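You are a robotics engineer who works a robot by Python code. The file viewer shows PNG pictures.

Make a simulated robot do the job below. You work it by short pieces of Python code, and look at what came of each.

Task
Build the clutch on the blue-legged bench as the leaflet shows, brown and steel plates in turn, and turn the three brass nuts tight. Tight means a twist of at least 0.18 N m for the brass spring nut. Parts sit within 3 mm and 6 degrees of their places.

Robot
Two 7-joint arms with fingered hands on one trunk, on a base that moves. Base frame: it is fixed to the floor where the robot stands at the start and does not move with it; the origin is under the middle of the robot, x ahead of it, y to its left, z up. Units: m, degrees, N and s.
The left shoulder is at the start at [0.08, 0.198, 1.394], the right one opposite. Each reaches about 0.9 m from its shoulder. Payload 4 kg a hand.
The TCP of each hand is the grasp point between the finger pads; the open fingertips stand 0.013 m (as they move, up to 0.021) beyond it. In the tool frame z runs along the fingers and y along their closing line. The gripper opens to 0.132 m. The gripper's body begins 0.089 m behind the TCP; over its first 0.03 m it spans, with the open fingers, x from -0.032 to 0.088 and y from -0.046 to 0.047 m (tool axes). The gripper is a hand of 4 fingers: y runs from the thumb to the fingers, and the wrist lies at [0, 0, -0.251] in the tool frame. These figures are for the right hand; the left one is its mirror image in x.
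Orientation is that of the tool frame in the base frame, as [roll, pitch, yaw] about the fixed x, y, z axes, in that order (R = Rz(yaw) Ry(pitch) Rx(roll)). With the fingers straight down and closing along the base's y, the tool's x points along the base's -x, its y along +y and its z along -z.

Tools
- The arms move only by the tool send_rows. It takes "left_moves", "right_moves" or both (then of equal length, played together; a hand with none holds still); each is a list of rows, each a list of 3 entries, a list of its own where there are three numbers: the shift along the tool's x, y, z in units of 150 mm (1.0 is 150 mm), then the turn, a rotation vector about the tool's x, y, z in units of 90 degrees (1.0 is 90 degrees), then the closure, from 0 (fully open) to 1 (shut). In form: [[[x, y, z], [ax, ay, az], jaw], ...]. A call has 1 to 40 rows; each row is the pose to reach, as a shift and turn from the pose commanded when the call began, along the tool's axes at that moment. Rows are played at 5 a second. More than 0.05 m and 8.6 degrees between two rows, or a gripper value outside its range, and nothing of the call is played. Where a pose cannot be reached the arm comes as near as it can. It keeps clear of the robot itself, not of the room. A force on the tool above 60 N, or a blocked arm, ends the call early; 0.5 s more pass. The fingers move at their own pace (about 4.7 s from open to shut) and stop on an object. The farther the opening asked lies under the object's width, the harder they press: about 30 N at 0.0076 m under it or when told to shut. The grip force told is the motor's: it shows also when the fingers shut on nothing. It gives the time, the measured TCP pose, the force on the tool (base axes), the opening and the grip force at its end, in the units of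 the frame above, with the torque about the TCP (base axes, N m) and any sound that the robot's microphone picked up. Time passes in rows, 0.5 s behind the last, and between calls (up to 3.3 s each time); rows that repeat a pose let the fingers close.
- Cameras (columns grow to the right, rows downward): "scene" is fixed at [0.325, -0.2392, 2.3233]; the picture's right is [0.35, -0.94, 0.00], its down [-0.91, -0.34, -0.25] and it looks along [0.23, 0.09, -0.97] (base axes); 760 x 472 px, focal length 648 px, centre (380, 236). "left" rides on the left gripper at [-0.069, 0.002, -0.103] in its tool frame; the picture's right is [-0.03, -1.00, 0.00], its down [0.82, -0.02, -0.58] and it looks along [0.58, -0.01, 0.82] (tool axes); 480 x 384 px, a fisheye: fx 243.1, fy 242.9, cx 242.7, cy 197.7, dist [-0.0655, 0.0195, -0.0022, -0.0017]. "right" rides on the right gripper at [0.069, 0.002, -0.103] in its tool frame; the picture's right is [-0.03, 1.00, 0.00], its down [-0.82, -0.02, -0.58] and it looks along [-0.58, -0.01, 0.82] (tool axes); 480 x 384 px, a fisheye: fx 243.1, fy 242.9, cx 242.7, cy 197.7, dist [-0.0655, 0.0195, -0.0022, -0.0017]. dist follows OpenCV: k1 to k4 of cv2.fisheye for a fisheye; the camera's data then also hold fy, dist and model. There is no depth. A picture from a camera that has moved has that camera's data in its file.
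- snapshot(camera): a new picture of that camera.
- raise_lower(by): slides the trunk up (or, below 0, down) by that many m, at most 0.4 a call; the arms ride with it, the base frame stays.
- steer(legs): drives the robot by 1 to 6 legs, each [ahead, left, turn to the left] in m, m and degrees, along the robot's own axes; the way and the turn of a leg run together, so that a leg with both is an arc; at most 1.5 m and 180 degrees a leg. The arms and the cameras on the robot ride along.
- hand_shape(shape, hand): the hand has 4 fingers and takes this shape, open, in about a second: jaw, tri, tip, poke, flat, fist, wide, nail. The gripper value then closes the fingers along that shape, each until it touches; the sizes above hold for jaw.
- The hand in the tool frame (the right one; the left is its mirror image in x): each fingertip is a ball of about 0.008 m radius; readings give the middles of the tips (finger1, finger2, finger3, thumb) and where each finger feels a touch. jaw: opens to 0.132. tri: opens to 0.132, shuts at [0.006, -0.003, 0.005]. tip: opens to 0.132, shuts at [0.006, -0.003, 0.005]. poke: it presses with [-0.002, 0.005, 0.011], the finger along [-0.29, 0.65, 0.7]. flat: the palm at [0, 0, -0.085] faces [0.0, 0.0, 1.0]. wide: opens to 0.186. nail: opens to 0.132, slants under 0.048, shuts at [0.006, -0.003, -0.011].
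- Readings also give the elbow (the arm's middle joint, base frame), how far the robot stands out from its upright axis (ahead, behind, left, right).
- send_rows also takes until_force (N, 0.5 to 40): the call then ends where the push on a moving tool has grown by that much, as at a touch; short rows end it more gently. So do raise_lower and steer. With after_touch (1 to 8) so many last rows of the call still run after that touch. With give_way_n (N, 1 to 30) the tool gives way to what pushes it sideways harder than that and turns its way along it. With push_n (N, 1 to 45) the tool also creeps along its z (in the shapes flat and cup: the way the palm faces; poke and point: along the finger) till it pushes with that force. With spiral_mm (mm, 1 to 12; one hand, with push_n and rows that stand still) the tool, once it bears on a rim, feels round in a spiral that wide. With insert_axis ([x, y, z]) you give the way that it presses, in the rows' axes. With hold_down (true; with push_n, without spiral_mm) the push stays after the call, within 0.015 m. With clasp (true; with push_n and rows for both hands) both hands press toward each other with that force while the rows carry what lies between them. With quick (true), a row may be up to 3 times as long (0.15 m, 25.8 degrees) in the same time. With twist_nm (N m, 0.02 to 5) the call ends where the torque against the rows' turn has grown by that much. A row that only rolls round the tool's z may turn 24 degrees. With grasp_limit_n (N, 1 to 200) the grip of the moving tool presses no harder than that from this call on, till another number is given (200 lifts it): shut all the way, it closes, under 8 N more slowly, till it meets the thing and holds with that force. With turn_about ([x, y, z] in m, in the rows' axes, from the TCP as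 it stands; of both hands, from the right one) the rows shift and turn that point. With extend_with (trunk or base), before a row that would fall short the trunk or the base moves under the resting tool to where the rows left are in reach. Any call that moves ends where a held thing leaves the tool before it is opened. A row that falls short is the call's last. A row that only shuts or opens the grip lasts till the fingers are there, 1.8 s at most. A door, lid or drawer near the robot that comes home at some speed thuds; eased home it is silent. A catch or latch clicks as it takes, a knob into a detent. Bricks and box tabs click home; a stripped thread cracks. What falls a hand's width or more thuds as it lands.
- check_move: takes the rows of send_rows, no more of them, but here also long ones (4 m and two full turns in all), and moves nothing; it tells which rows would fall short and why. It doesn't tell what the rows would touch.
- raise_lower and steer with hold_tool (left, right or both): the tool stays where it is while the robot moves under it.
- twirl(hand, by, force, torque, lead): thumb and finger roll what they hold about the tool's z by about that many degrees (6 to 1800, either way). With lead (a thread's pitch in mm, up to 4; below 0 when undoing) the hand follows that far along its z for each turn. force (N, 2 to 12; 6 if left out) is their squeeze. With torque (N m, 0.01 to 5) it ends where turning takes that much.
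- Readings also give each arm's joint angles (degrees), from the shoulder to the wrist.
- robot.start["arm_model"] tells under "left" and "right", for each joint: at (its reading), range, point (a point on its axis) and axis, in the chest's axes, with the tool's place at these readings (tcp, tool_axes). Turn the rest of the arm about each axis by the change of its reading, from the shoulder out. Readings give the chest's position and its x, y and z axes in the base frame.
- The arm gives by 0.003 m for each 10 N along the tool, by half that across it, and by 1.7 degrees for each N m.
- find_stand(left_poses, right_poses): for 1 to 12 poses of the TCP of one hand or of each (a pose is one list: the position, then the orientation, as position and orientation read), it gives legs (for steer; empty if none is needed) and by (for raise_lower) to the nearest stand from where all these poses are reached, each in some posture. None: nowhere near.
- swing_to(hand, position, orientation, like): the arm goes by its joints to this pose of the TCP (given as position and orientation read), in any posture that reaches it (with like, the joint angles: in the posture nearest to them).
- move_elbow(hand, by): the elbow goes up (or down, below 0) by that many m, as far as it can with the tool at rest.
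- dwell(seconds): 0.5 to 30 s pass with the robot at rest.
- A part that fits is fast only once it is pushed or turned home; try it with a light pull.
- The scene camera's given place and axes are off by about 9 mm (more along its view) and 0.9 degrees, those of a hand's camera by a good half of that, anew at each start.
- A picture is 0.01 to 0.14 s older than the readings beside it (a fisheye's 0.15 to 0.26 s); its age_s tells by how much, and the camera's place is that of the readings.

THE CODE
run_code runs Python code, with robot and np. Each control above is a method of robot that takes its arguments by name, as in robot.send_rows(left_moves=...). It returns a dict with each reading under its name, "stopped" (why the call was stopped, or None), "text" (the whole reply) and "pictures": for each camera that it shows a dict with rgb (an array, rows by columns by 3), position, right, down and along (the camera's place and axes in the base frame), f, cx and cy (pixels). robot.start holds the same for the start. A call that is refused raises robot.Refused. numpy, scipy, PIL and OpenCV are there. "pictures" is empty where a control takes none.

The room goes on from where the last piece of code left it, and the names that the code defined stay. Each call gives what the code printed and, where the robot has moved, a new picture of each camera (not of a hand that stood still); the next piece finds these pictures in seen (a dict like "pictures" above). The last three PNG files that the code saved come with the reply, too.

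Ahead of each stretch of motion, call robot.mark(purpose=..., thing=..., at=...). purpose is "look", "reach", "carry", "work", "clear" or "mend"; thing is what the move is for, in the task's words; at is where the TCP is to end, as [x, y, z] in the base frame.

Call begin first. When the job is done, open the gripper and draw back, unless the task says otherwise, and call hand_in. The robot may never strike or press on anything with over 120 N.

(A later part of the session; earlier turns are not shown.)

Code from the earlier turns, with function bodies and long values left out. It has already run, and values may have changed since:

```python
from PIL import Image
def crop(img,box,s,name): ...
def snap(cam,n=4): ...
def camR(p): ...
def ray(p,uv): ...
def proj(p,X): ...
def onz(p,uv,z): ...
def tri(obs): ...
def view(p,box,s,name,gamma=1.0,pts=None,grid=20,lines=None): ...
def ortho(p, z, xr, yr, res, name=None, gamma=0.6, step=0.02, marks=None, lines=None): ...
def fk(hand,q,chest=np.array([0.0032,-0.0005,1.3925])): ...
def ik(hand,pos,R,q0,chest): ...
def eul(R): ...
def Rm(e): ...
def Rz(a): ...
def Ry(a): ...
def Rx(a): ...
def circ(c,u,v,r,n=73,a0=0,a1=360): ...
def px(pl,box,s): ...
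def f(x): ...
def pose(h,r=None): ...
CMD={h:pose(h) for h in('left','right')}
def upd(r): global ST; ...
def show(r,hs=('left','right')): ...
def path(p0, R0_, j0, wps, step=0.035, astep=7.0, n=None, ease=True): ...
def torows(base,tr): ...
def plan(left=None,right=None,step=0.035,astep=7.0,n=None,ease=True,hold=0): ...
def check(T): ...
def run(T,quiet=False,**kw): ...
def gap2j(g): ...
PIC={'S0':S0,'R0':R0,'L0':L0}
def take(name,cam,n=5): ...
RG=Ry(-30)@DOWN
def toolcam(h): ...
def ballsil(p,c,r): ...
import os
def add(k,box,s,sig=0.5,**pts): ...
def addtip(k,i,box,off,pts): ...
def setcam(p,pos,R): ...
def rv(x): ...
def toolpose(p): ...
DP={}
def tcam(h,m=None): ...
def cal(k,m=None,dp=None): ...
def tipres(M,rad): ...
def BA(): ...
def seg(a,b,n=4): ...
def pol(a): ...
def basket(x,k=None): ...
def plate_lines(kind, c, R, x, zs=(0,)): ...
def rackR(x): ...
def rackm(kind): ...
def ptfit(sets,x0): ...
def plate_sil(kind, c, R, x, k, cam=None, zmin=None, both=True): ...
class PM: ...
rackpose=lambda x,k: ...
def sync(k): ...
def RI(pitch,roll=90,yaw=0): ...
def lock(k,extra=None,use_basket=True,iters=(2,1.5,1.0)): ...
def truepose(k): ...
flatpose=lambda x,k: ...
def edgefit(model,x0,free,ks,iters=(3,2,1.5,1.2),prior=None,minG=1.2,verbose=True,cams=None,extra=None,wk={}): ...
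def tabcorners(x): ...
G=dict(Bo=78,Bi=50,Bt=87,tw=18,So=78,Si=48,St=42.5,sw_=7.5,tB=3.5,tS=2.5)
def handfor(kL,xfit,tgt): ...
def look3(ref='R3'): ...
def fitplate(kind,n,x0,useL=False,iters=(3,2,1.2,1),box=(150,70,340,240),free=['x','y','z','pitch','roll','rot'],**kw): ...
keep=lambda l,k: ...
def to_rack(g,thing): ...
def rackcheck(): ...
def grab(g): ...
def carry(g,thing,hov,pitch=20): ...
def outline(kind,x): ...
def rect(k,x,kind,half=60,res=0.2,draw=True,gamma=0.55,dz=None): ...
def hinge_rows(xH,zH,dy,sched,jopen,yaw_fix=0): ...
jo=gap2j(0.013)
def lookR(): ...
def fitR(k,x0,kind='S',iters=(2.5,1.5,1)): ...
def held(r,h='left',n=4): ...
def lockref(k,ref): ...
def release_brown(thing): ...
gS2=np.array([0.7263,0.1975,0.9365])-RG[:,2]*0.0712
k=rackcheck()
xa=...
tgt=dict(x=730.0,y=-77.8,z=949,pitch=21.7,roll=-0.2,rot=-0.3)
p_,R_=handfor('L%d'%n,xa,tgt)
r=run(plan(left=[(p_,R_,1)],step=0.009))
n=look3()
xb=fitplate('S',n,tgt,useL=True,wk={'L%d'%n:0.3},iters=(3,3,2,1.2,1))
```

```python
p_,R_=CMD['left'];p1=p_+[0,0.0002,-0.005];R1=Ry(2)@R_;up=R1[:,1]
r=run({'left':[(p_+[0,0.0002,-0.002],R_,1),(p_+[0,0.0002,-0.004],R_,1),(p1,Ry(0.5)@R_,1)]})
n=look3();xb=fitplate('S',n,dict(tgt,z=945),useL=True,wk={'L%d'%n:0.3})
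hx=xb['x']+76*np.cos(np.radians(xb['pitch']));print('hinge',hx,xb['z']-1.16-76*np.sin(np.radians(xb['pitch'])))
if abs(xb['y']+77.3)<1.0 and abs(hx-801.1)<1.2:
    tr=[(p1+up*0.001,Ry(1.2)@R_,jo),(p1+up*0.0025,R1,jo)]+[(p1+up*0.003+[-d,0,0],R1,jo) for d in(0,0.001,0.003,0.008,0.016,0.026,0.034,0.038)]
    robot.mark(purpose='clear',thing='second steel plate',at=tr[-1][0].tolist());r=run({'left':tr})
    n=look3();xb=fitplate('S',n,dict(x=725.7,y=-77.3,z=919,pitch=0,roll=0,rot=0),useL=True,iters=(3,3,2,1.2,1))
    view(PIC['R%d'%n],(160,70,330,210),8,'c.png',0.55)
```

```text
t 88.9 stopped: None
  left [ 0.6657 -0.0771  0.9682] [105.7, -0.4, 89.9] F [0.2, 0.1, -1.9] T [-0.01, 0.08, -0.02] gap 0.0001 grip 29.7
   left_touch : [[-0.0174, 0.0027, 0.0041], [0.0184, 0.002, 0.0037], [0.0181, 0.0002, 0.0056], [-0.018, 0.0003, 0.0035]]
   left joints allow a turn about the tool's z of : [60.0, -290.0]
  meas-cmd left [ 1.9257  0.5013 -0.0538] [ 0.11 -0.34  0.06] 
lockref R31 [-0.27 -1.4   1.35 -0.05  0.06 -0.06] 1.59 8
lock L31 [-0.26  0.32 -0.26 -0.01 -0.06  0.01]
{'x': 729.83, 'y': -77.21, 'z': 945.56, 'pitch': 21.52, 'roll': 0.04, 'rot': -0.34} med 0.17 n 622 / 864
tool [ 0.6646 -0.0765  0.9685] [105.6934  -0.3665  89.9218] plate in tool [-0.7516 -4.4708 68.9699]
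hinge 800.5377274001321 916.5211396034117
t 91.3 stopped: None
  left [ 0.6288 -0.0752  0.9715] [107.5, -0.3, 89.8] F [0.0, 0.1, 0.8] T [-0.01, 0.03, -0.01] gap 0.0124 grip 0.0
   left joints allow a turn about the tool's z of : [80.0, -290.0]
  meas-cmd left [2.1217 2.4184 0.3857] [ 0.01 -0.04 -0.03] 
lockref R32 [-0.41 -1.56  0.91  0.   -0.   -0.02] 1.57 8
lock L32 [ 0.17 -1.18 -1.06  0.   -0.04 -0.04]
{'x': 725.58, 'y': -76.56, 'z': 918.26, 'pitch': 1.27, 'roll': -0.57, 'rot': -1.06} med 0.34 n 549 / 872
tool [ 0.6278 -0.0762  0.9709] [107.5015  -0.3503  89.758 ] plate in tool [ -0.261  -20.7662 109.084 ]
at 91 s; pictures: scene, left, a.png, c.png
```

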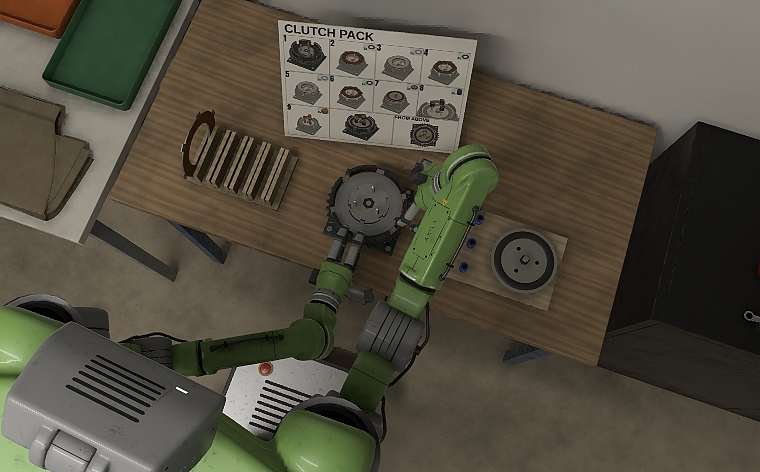

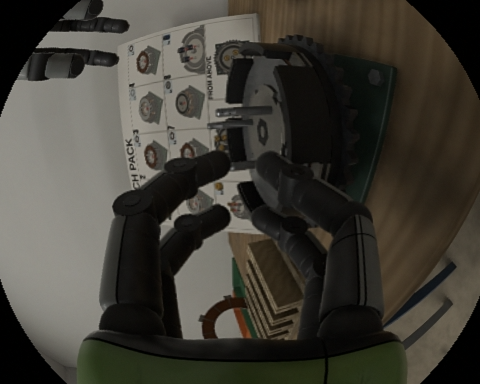

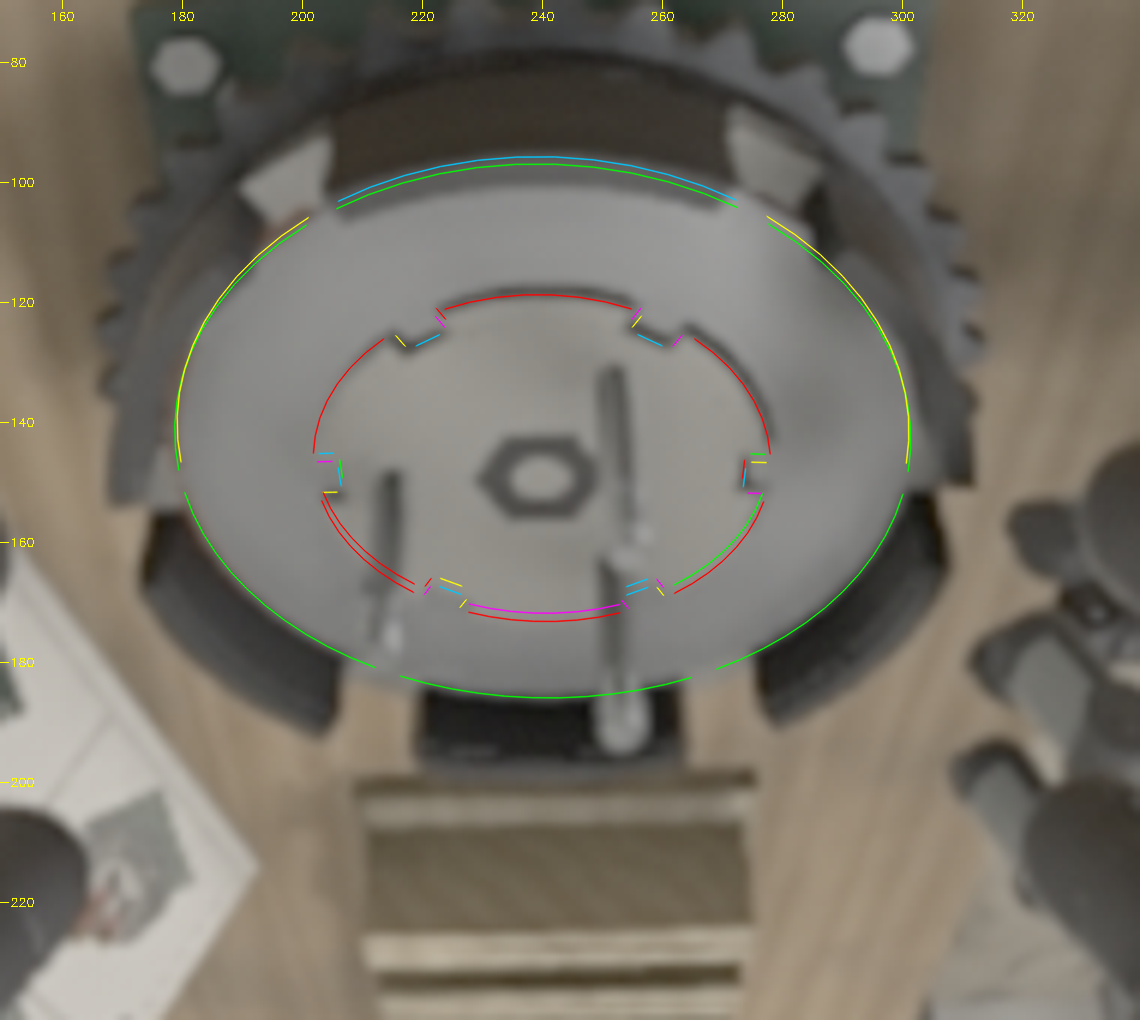

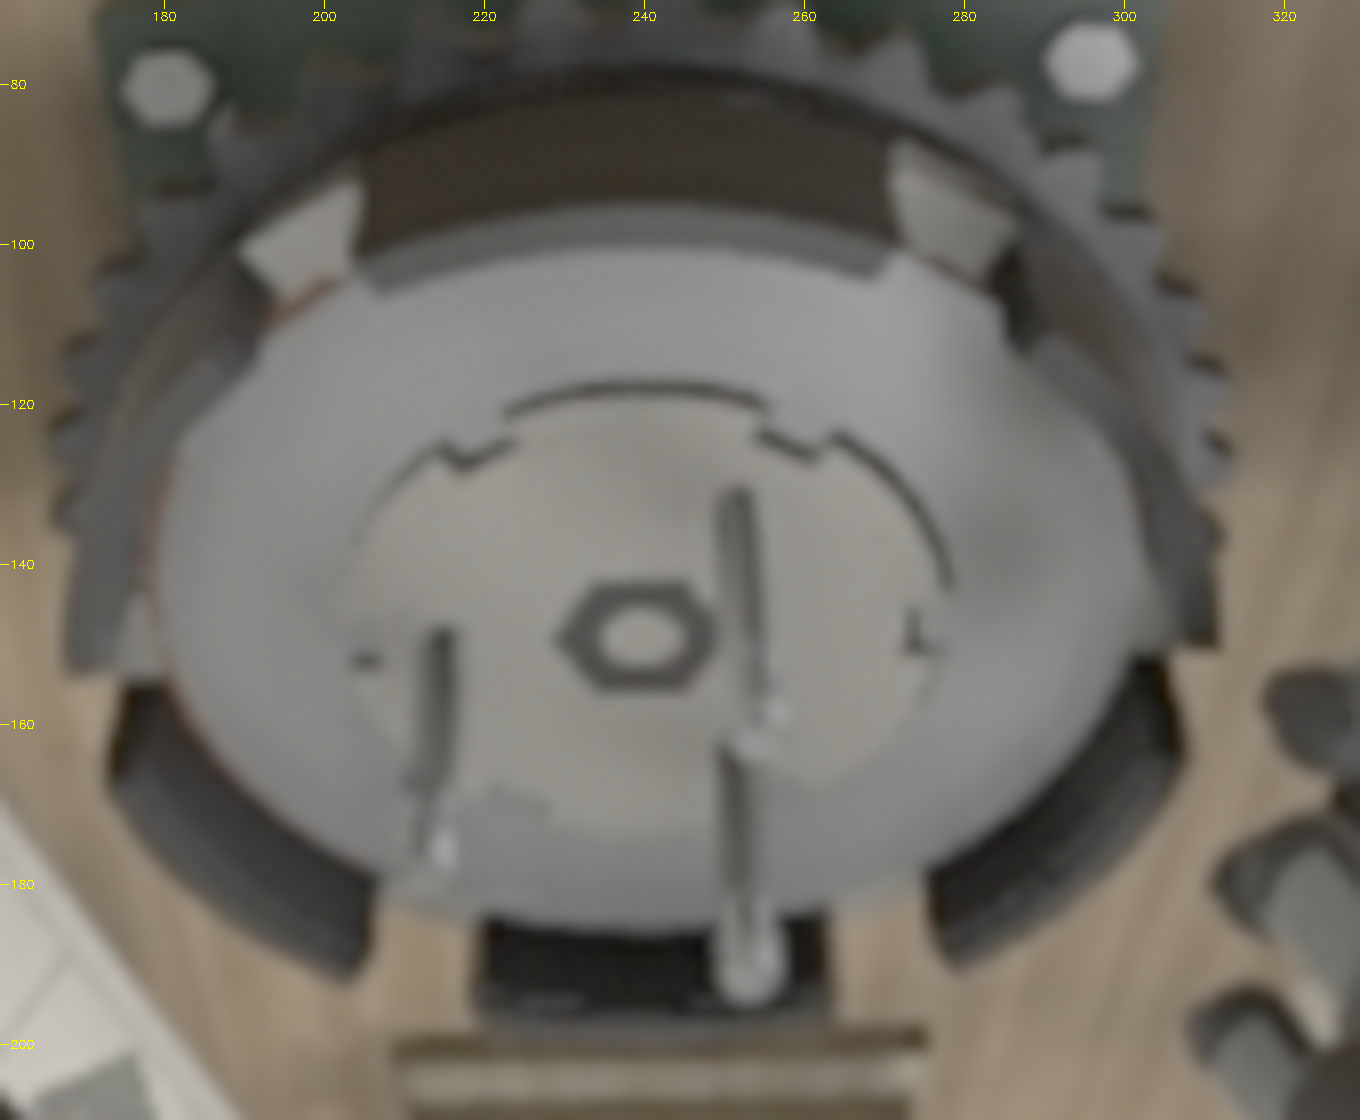

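```python
take('L32b','left',16);DP['L32b']=DP['L32']
view(PIC['L32b'],(220,35,345,200),8,'b.png',0.5,grid=10)
x0=dict(G,x=725.2,y=-77.3,z=917.05,pitch=0,roll=0,rot=-0.8)
view(PIC['L32b'],(220,35,345,200),8,'c.png',0.5,grid=10,lines=[proj(cal('L32'),(L+[x0['x'],x0['y'],918.3])/1000) for L in outline('S',x0)])
view(PIC['S32'],(320,160,420,250),11,'a.png',0.6)
```

```text
at 91 s; pictures: b.png, c.png, a.png
```

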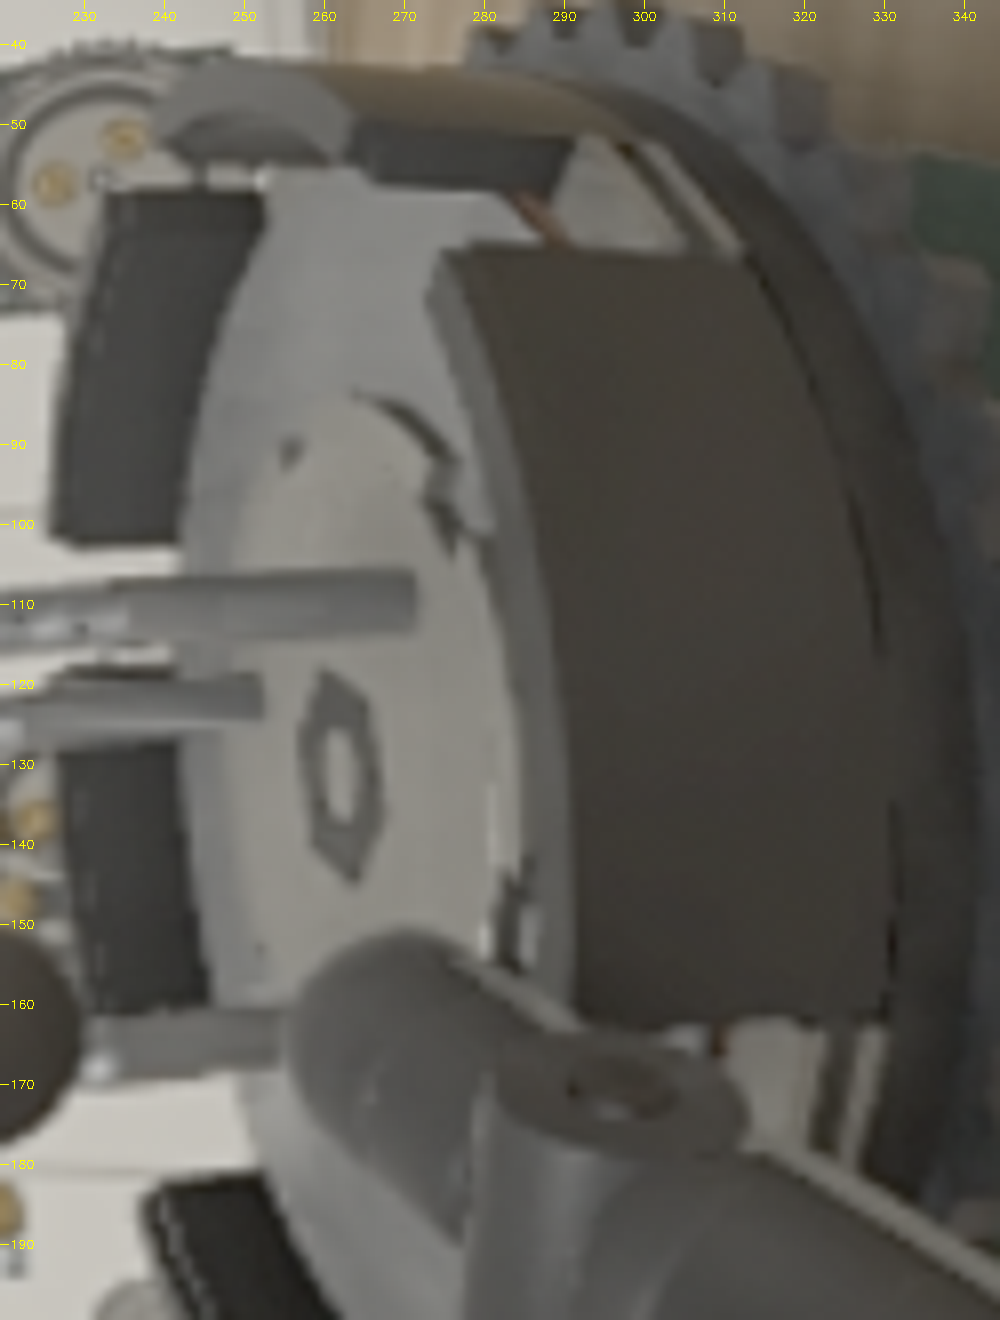

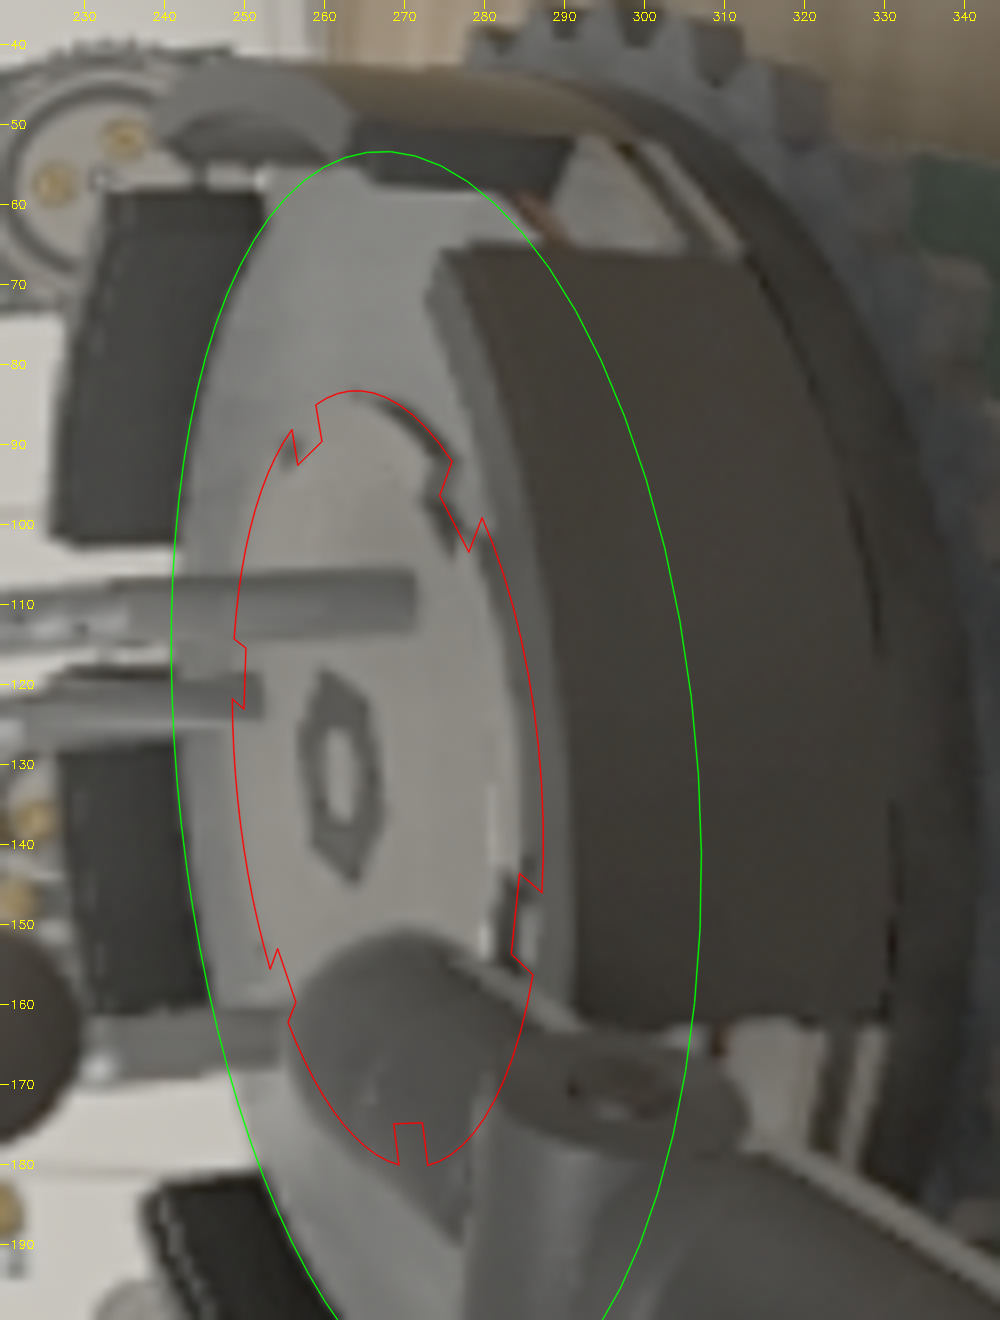

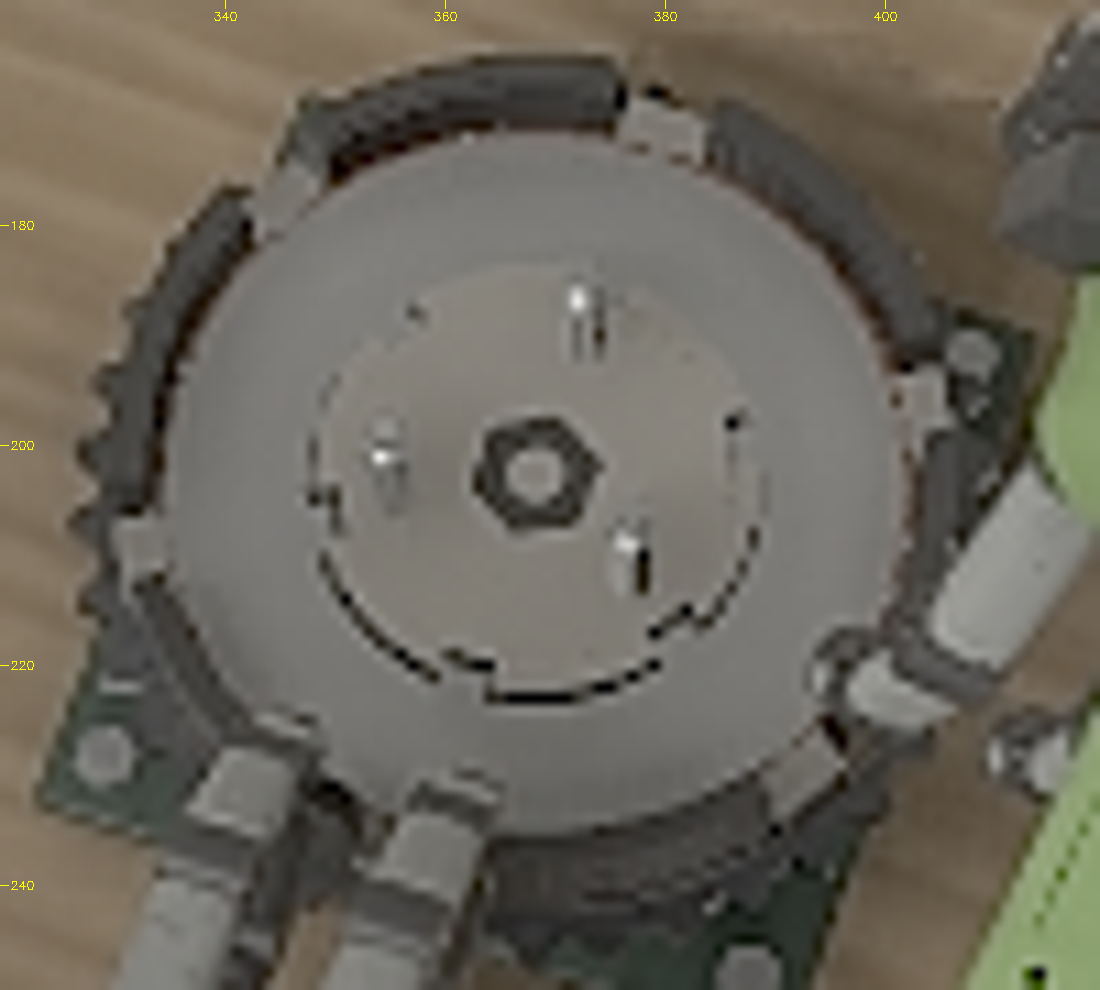

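```python
sync('L32')
gB3=np.array([0.7260,0.3326,0.9417])-RG[:,2]*0.072
r=to_rack(gB3,'third brown plate')
k=rackcheck()
```

```text
t 96.0 stopped: None
  left [0.6769 0.3327 1.0273] [-179.9, 30.2, 180.0] F [0.0, 0.1, -0.2] T [-0.02, 0.0, 0.01] gap 0.0125 grip 0.1
   left joints allow a turn about the tool's z of : [20.0, -320.0]
  meas-cmd left [-0.1     0.1     0.7295] [-0.09 -0.2  -0.05] 
lock L33 [-0.2   0.19 -0.36  0.09  0.03 -0.04]
[0.6767 0.3328 1.0268] [179.9919  30.1605 179.8939]
at 96 s; pictures: scene, left, a.png
```

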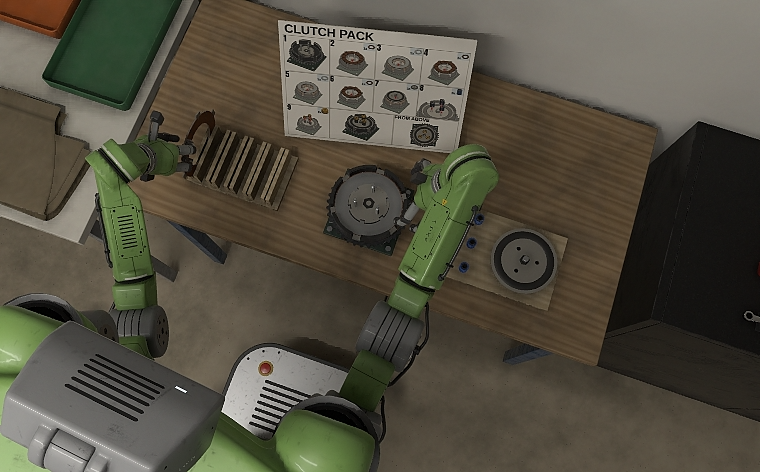

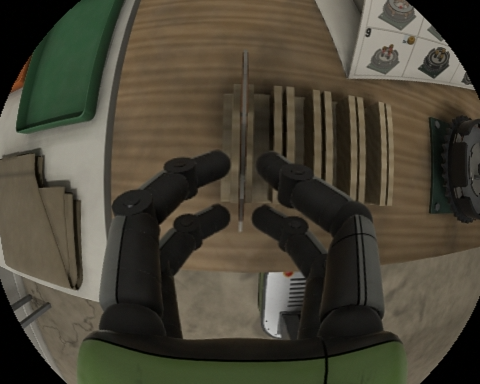

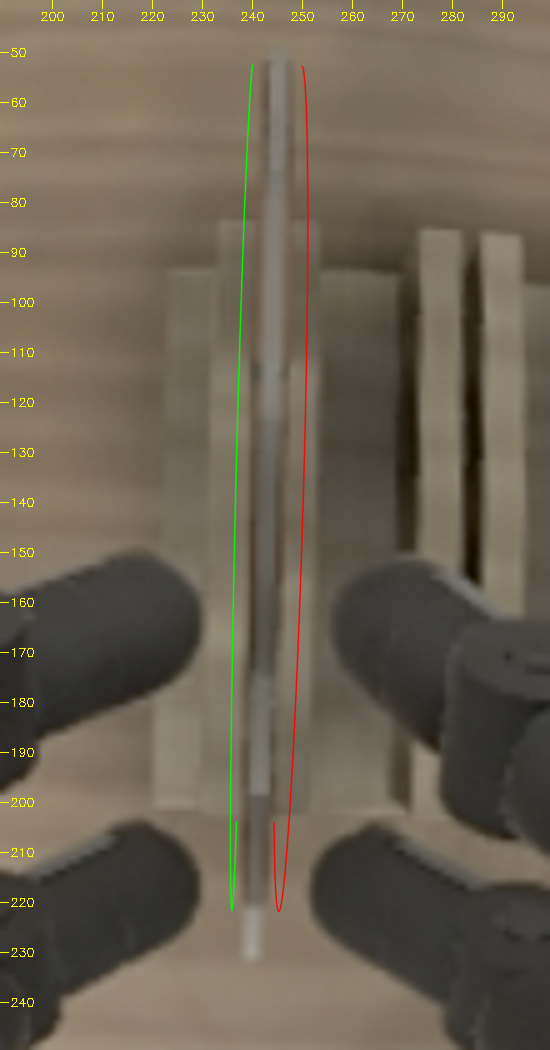

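```python
sync(k);gB3[1]=0.333
r=grab(gB3)
lock('R32')
if held(r):
    hov=np.array([0.6615,-0.0768,1.008])
    W=[(gB3+[0,0,0.07],RG,1,0.02),(gB3+[-0.012,-0.02,0.11],RI(56,8),1,0.03),([0.665,0.11,1.115],RI(38,60),1),([0.663,-0.064,1.055],RI(21,87),1,0.03),(hov,RI(16.5),1,0.02)]
    robot.mark(purpose='carry',thing='third brown plate',at=list(hov));r=run(plan(left=W))
    n=look3('R32');P_,R_=truepose('L%d'%n);c=(P_+R_@[0.0,-0.0035,0.0715])*1000
    xa=fitplate('B',n,dict(x=c[0],y=c[1],z=c[2],pitch=20,roll=0,rot=0),box=(150,100,340,270),iters=(3,3,2,1.2,1))
```

```text
t 98.8 stopped: None
  left [0.6901 0.3333 1.0033] [-179.9, 30.0, -179.7] F [-0.3, 0.3, -0.9] T [-0.01, 0.05, 0.0] gap 0.0 grip 29.6
   left_mean force : [0.16, 0.14, -0.04]
   left_touch : [[-0.0183, 0.0029, 0.0046], [0.0177, 0.0023, 0.0042], [0.0177, -0.0008, 0.0043], [-0.0188, -0.001, 0.0037]]
   right_mean force : [0.09, 0.06, 0.49]
   left joints allow a turn about the tool's z of : [30.0, -320.0]
  meas-cmd left [ 0.1     0.3    -0.7538] [-0.09 -0.    0.25] 
lock R32 [-0.17 -0.54 -0.15 -0.13  0.05  0.03]
t 104.7 stopped: None
  left [ 0.6625 -0.0754  1.0076] [106.8, 0.2, 90.1] F [-0.4, 0.5, -0.8] T [0.0, 0.08, 0.0] gap 0.0 grip 30.2
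   left_touch : [[-0.0184, 0.003, 0.0043], [0.0176, 0.0034, 0.0045], [0.0182, -0.0011, 0.0036], [-0.0187, -0.0011, 0.0048]]
   left joints allow a turn about the tool's z of : [50.0, -300.0]
  meas-cmd left [ 1.   1.4 -0.4] [-0.2  0.3  0.1] 
lockref R34 [-0.32  0.21 -0.39 -0.02  0.02 -0.02] 2.51 9
lock L34 [-0.83 -0.95 -0.24  0.01  0.04 -0.06]
{'x': 729.53, 'y': -76.48, 'z': 983.51, 'pitch': 20.25, 'roll': -0.29, 'rot': 0.3} med 0.25 n 468 / 596
tool [ 0.6618 -0.0767  1.0076] [106.8686   0.1158  90.1118] plate in tool [ 0.1232 -3.3612 71.8226]
at 105 s; pictures: scene, left, a.png
```

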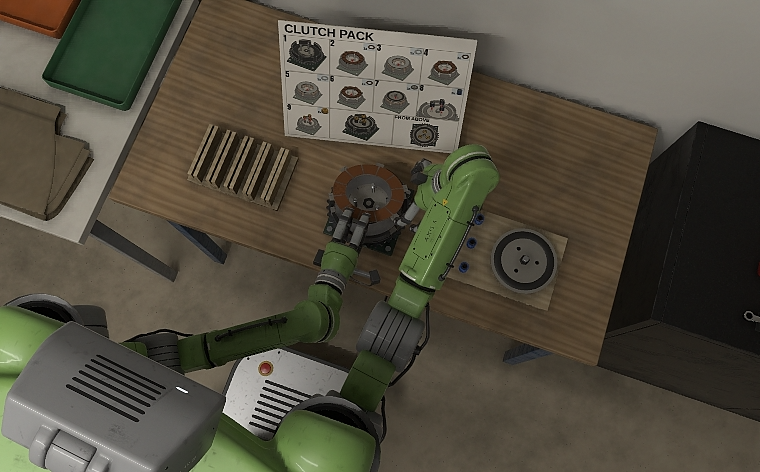

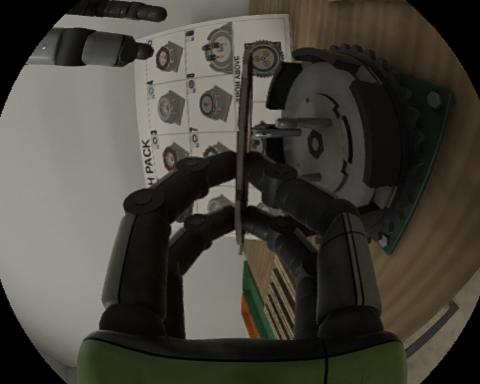

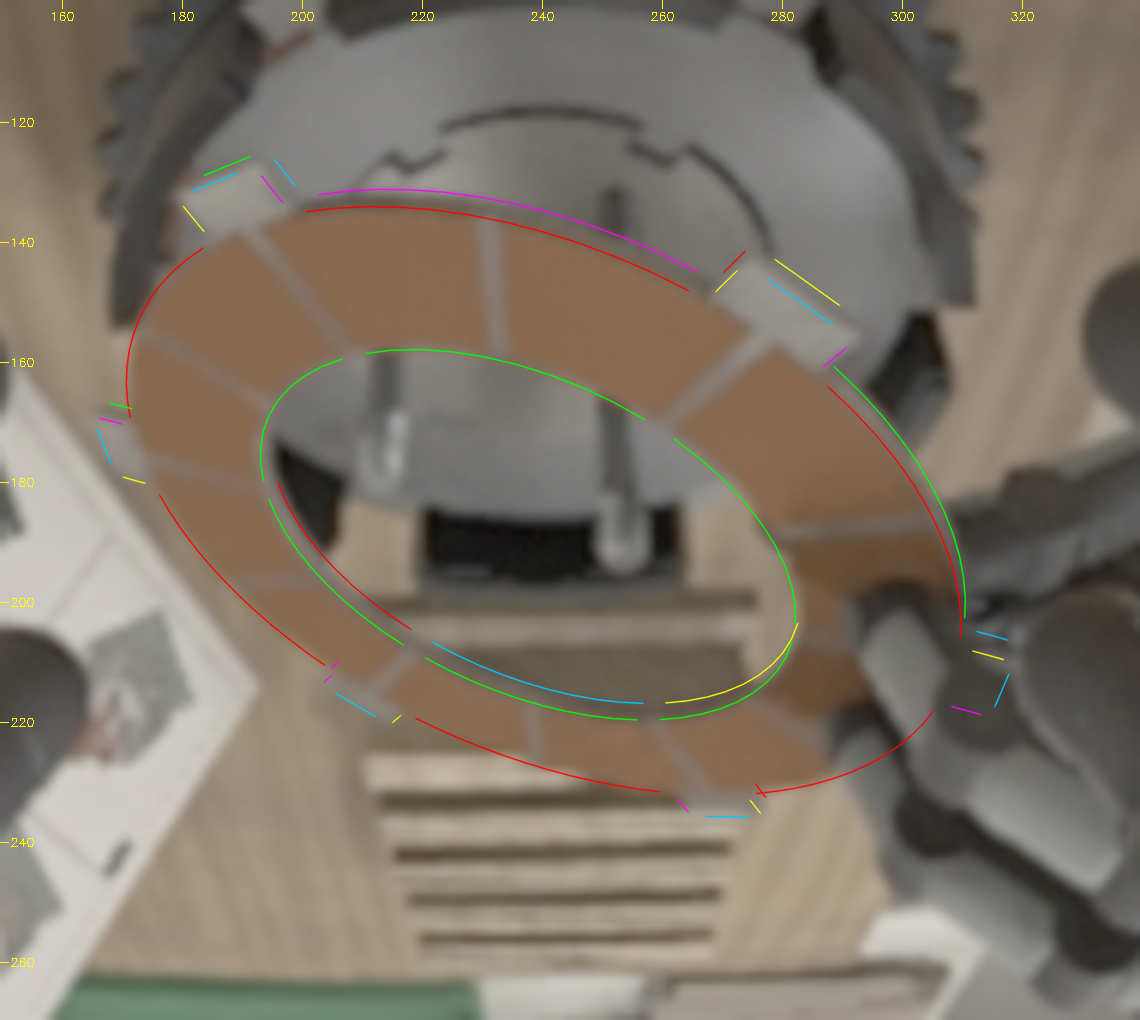

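```python
sync('L%d'%n)
tgt=dict(x=725.7+2.0,y=-77.7,z=961,pitch=19.5,roll=0,rot=-0.3)
p_,R_=handfor('L%d'%n,xa,tgt);print(p_,eul(R_))
r=run(plan(left=[(p_,R_,1)],step=0.01))
n=look3('R32');xb=fitplate('B',n,tgt,iters=(3,3,2,1.2,1))
if abs(xb['y']+77.3)<1.0 and abs(xb['x']-728)<1.1 and abs(xb['rot']+0.3)<0.5:
    p_,R_=CMD['left']
    r=run(plan(left=[(p_+[(727.8-xb['x'])/1000,0,(946.5-xb['z'])/1000],R_,1)],step=0.005),until_force=4)
    n=look3('R32');xb=fitplate('B',n,dict(tgt,z=946.5,y=-77.3),iters=(3,2,1.2,1))
    if r['stopped'] is None and abs(xb['y']+77.3)<1.1 and abs(xb['x']-728)<1.3 and abs(xb['rot']+0.3)<0.6 and xb['z']<948:
        r=release_brown('third brown plate')
        n=look3('R32');xb=fitplate('B',n,dict(x=725.7,y=-77.3,z=920.3,pitch=0,roll=0,rot=0))
```

```text
[ 0.6596 -0.0772  0.9842] [106.116    0.0404  89.4511]
t 106.1 stopped: None
  left [ 0.6604 -0.0761  0.9842] [106.1, 0.1, 89.8] F [0.0, 0.3, -1.2] T [-0.01, 0.1, 0.0] gap 0.0 grip 29.9
   left_touch : [[-0.0183, 0.003, 0.0034], [0.0182, 0.0037, 0.0039], [0.0181, -0.0005, 0.004], [-0.0191, -0.0019, 0.005]]
   left joints allow a turn about the tool's z of : [80.0, -290.0]
  meas-cmd left [0.765  1.0548 0.0341] [-0.06 -0.02  0.35] 
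lockref R35 [-0.13  0.48 -0.3  -0.04  0.05  0.01] 2.61 9
lock L35 [ 0.23 -0.75  1.18  0.   -0.05  0.01]
{'x': 728.09, 'y': -77.83, 'z': 962.43, 'pitch': 19.39, 'roll': -0.25, 'rot': -0.28} med 0.24 n 471 / 606
tool [ 0.6602 -0.0774  0.9852] [106.0952   0.029   89.7642] plate in tool [-0.1686 -3.0285 71.5586]
t 107.6 stopped: None
  left [ 0.6596 -0.0774  0.9691] [106.1, 0.1, 89.8] F [-0.3, -0.3, -0.3] T [-0.01, 0.08, -0.04] gap 0.0 grip 30.0
   left_touch : [[-0.0182, 0.0026, 0.0041], [0.018, 0.0027, 0.0044], [0.0179, -0.0011, 0.0044], [-0.0186, -0.0007, 0.0053]]
   left joints allow a turn about the tool's z of : [60.0, -290.0]
  meas-cmd left [ 0.2516 -0.2452  0.8636] [-0.06 -0.02  0.35] 
lockref R36 [-0.12  0.28 -0.31 -0.06  0.06  0.06] 1.73 9
lock L36 [ 0.01 -0.02  0.24 -0.01  0.02  0.02]
{'x': 727.07, 'y': -77.94, 'z': 946.84, 'pitch': 19.47, 'roll': -0.13, 'rot': -0.03} med 0.26 n 470 / 606
tool [ 0.6594 -0.0776  0.9692] [106.0765   0.1497  89.751 ] plate in tool [ 0.0021 -2.7809 71.2415]
t 109.7 stopped: None
  left [ 0.627  -0.0768  0.9734] [106.0, 0.1, 89.8] F [-0.8, -0.3, 0.1] T [-0.02, 0.0, -0.05] gap 0.013 grip 0.1
   left joints allow a turn about the tool's z of : [60.0, -290.0]
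  meas-cmd left [2.2638 0.3647 0.3601] [-0.06 -0.12  0.35] 
lockref R37 [-0.11  0.11 -0.25 -0.03  0.07  0.08] 0.09 9
lock L37 [ 0.36 -0.94 -1.23  0.   -0.03 -0.06]
{'x': 726.01, 'y': -77.01, 'z': 919.32, 'pitch': 0.43, 'roll': 0.31, 'rot': 0.24} med 0.25 n 457 / 604
tool [ 0.6262 -0.0777  0.9727] [105.9165   0.0742  89.7204] plate in tool [  1.1991 -23.9236 110.6171]
at 110 s; pictures: scene, left, a.png
```

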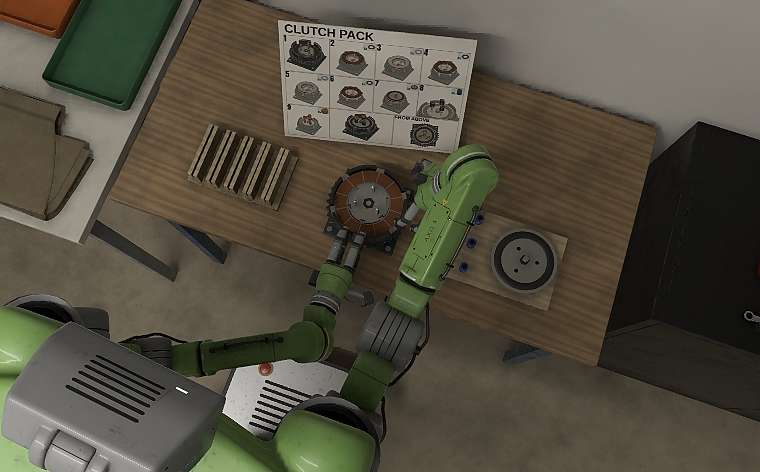

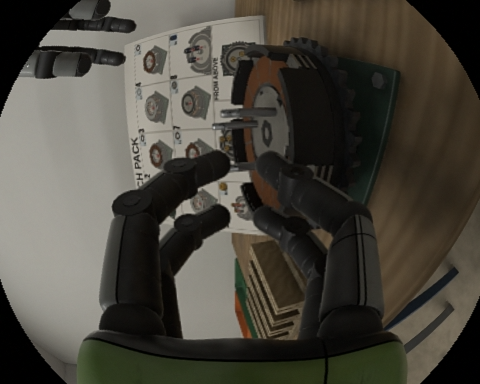

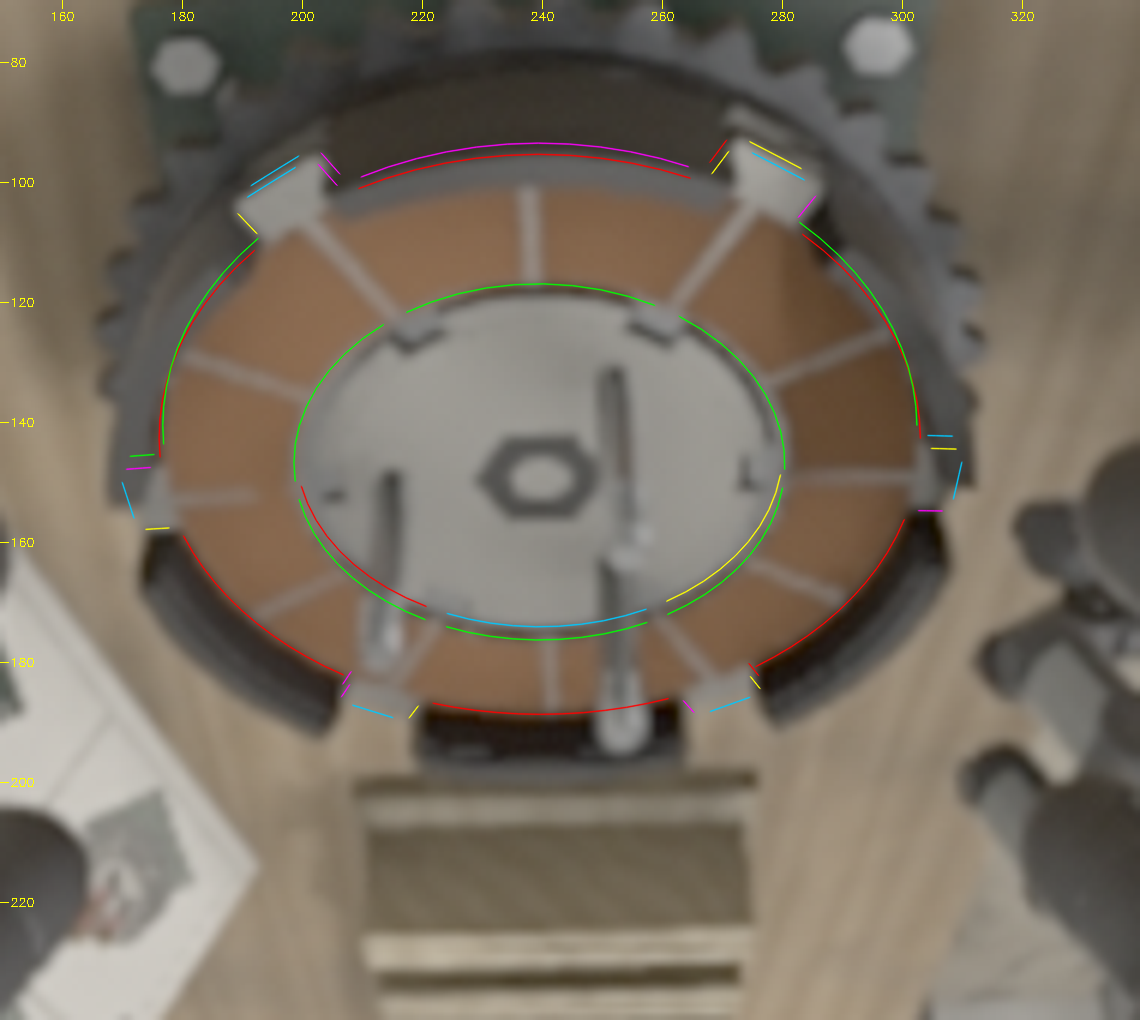

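```python
take('L37b','left',12);DP['L37b']=DP['L37']
view(PIC['L37b'],(200,35,345,200),8,'a.png',0.5,grid=10)
view(PIC['R2'],(0,70,50,135),16,'b.png',0.6,grid=10)
view(PIC['S37'],(505,240,545,280),20,'t1.png',0.6,grid=10)
view(PIC['R0'],(145,295,195,335),20,'t2.png',0.6,grid=10)
Image.fromarray(np.hstack([np.array(Image.open(f)) for f in('t1.png','t2.png')])).resize((1440,640)).save('c.png');os.remove('t1.png');os.remove('t2.png')
```

```text
at 110 s; pictures: a.png, b.png, c.png
```

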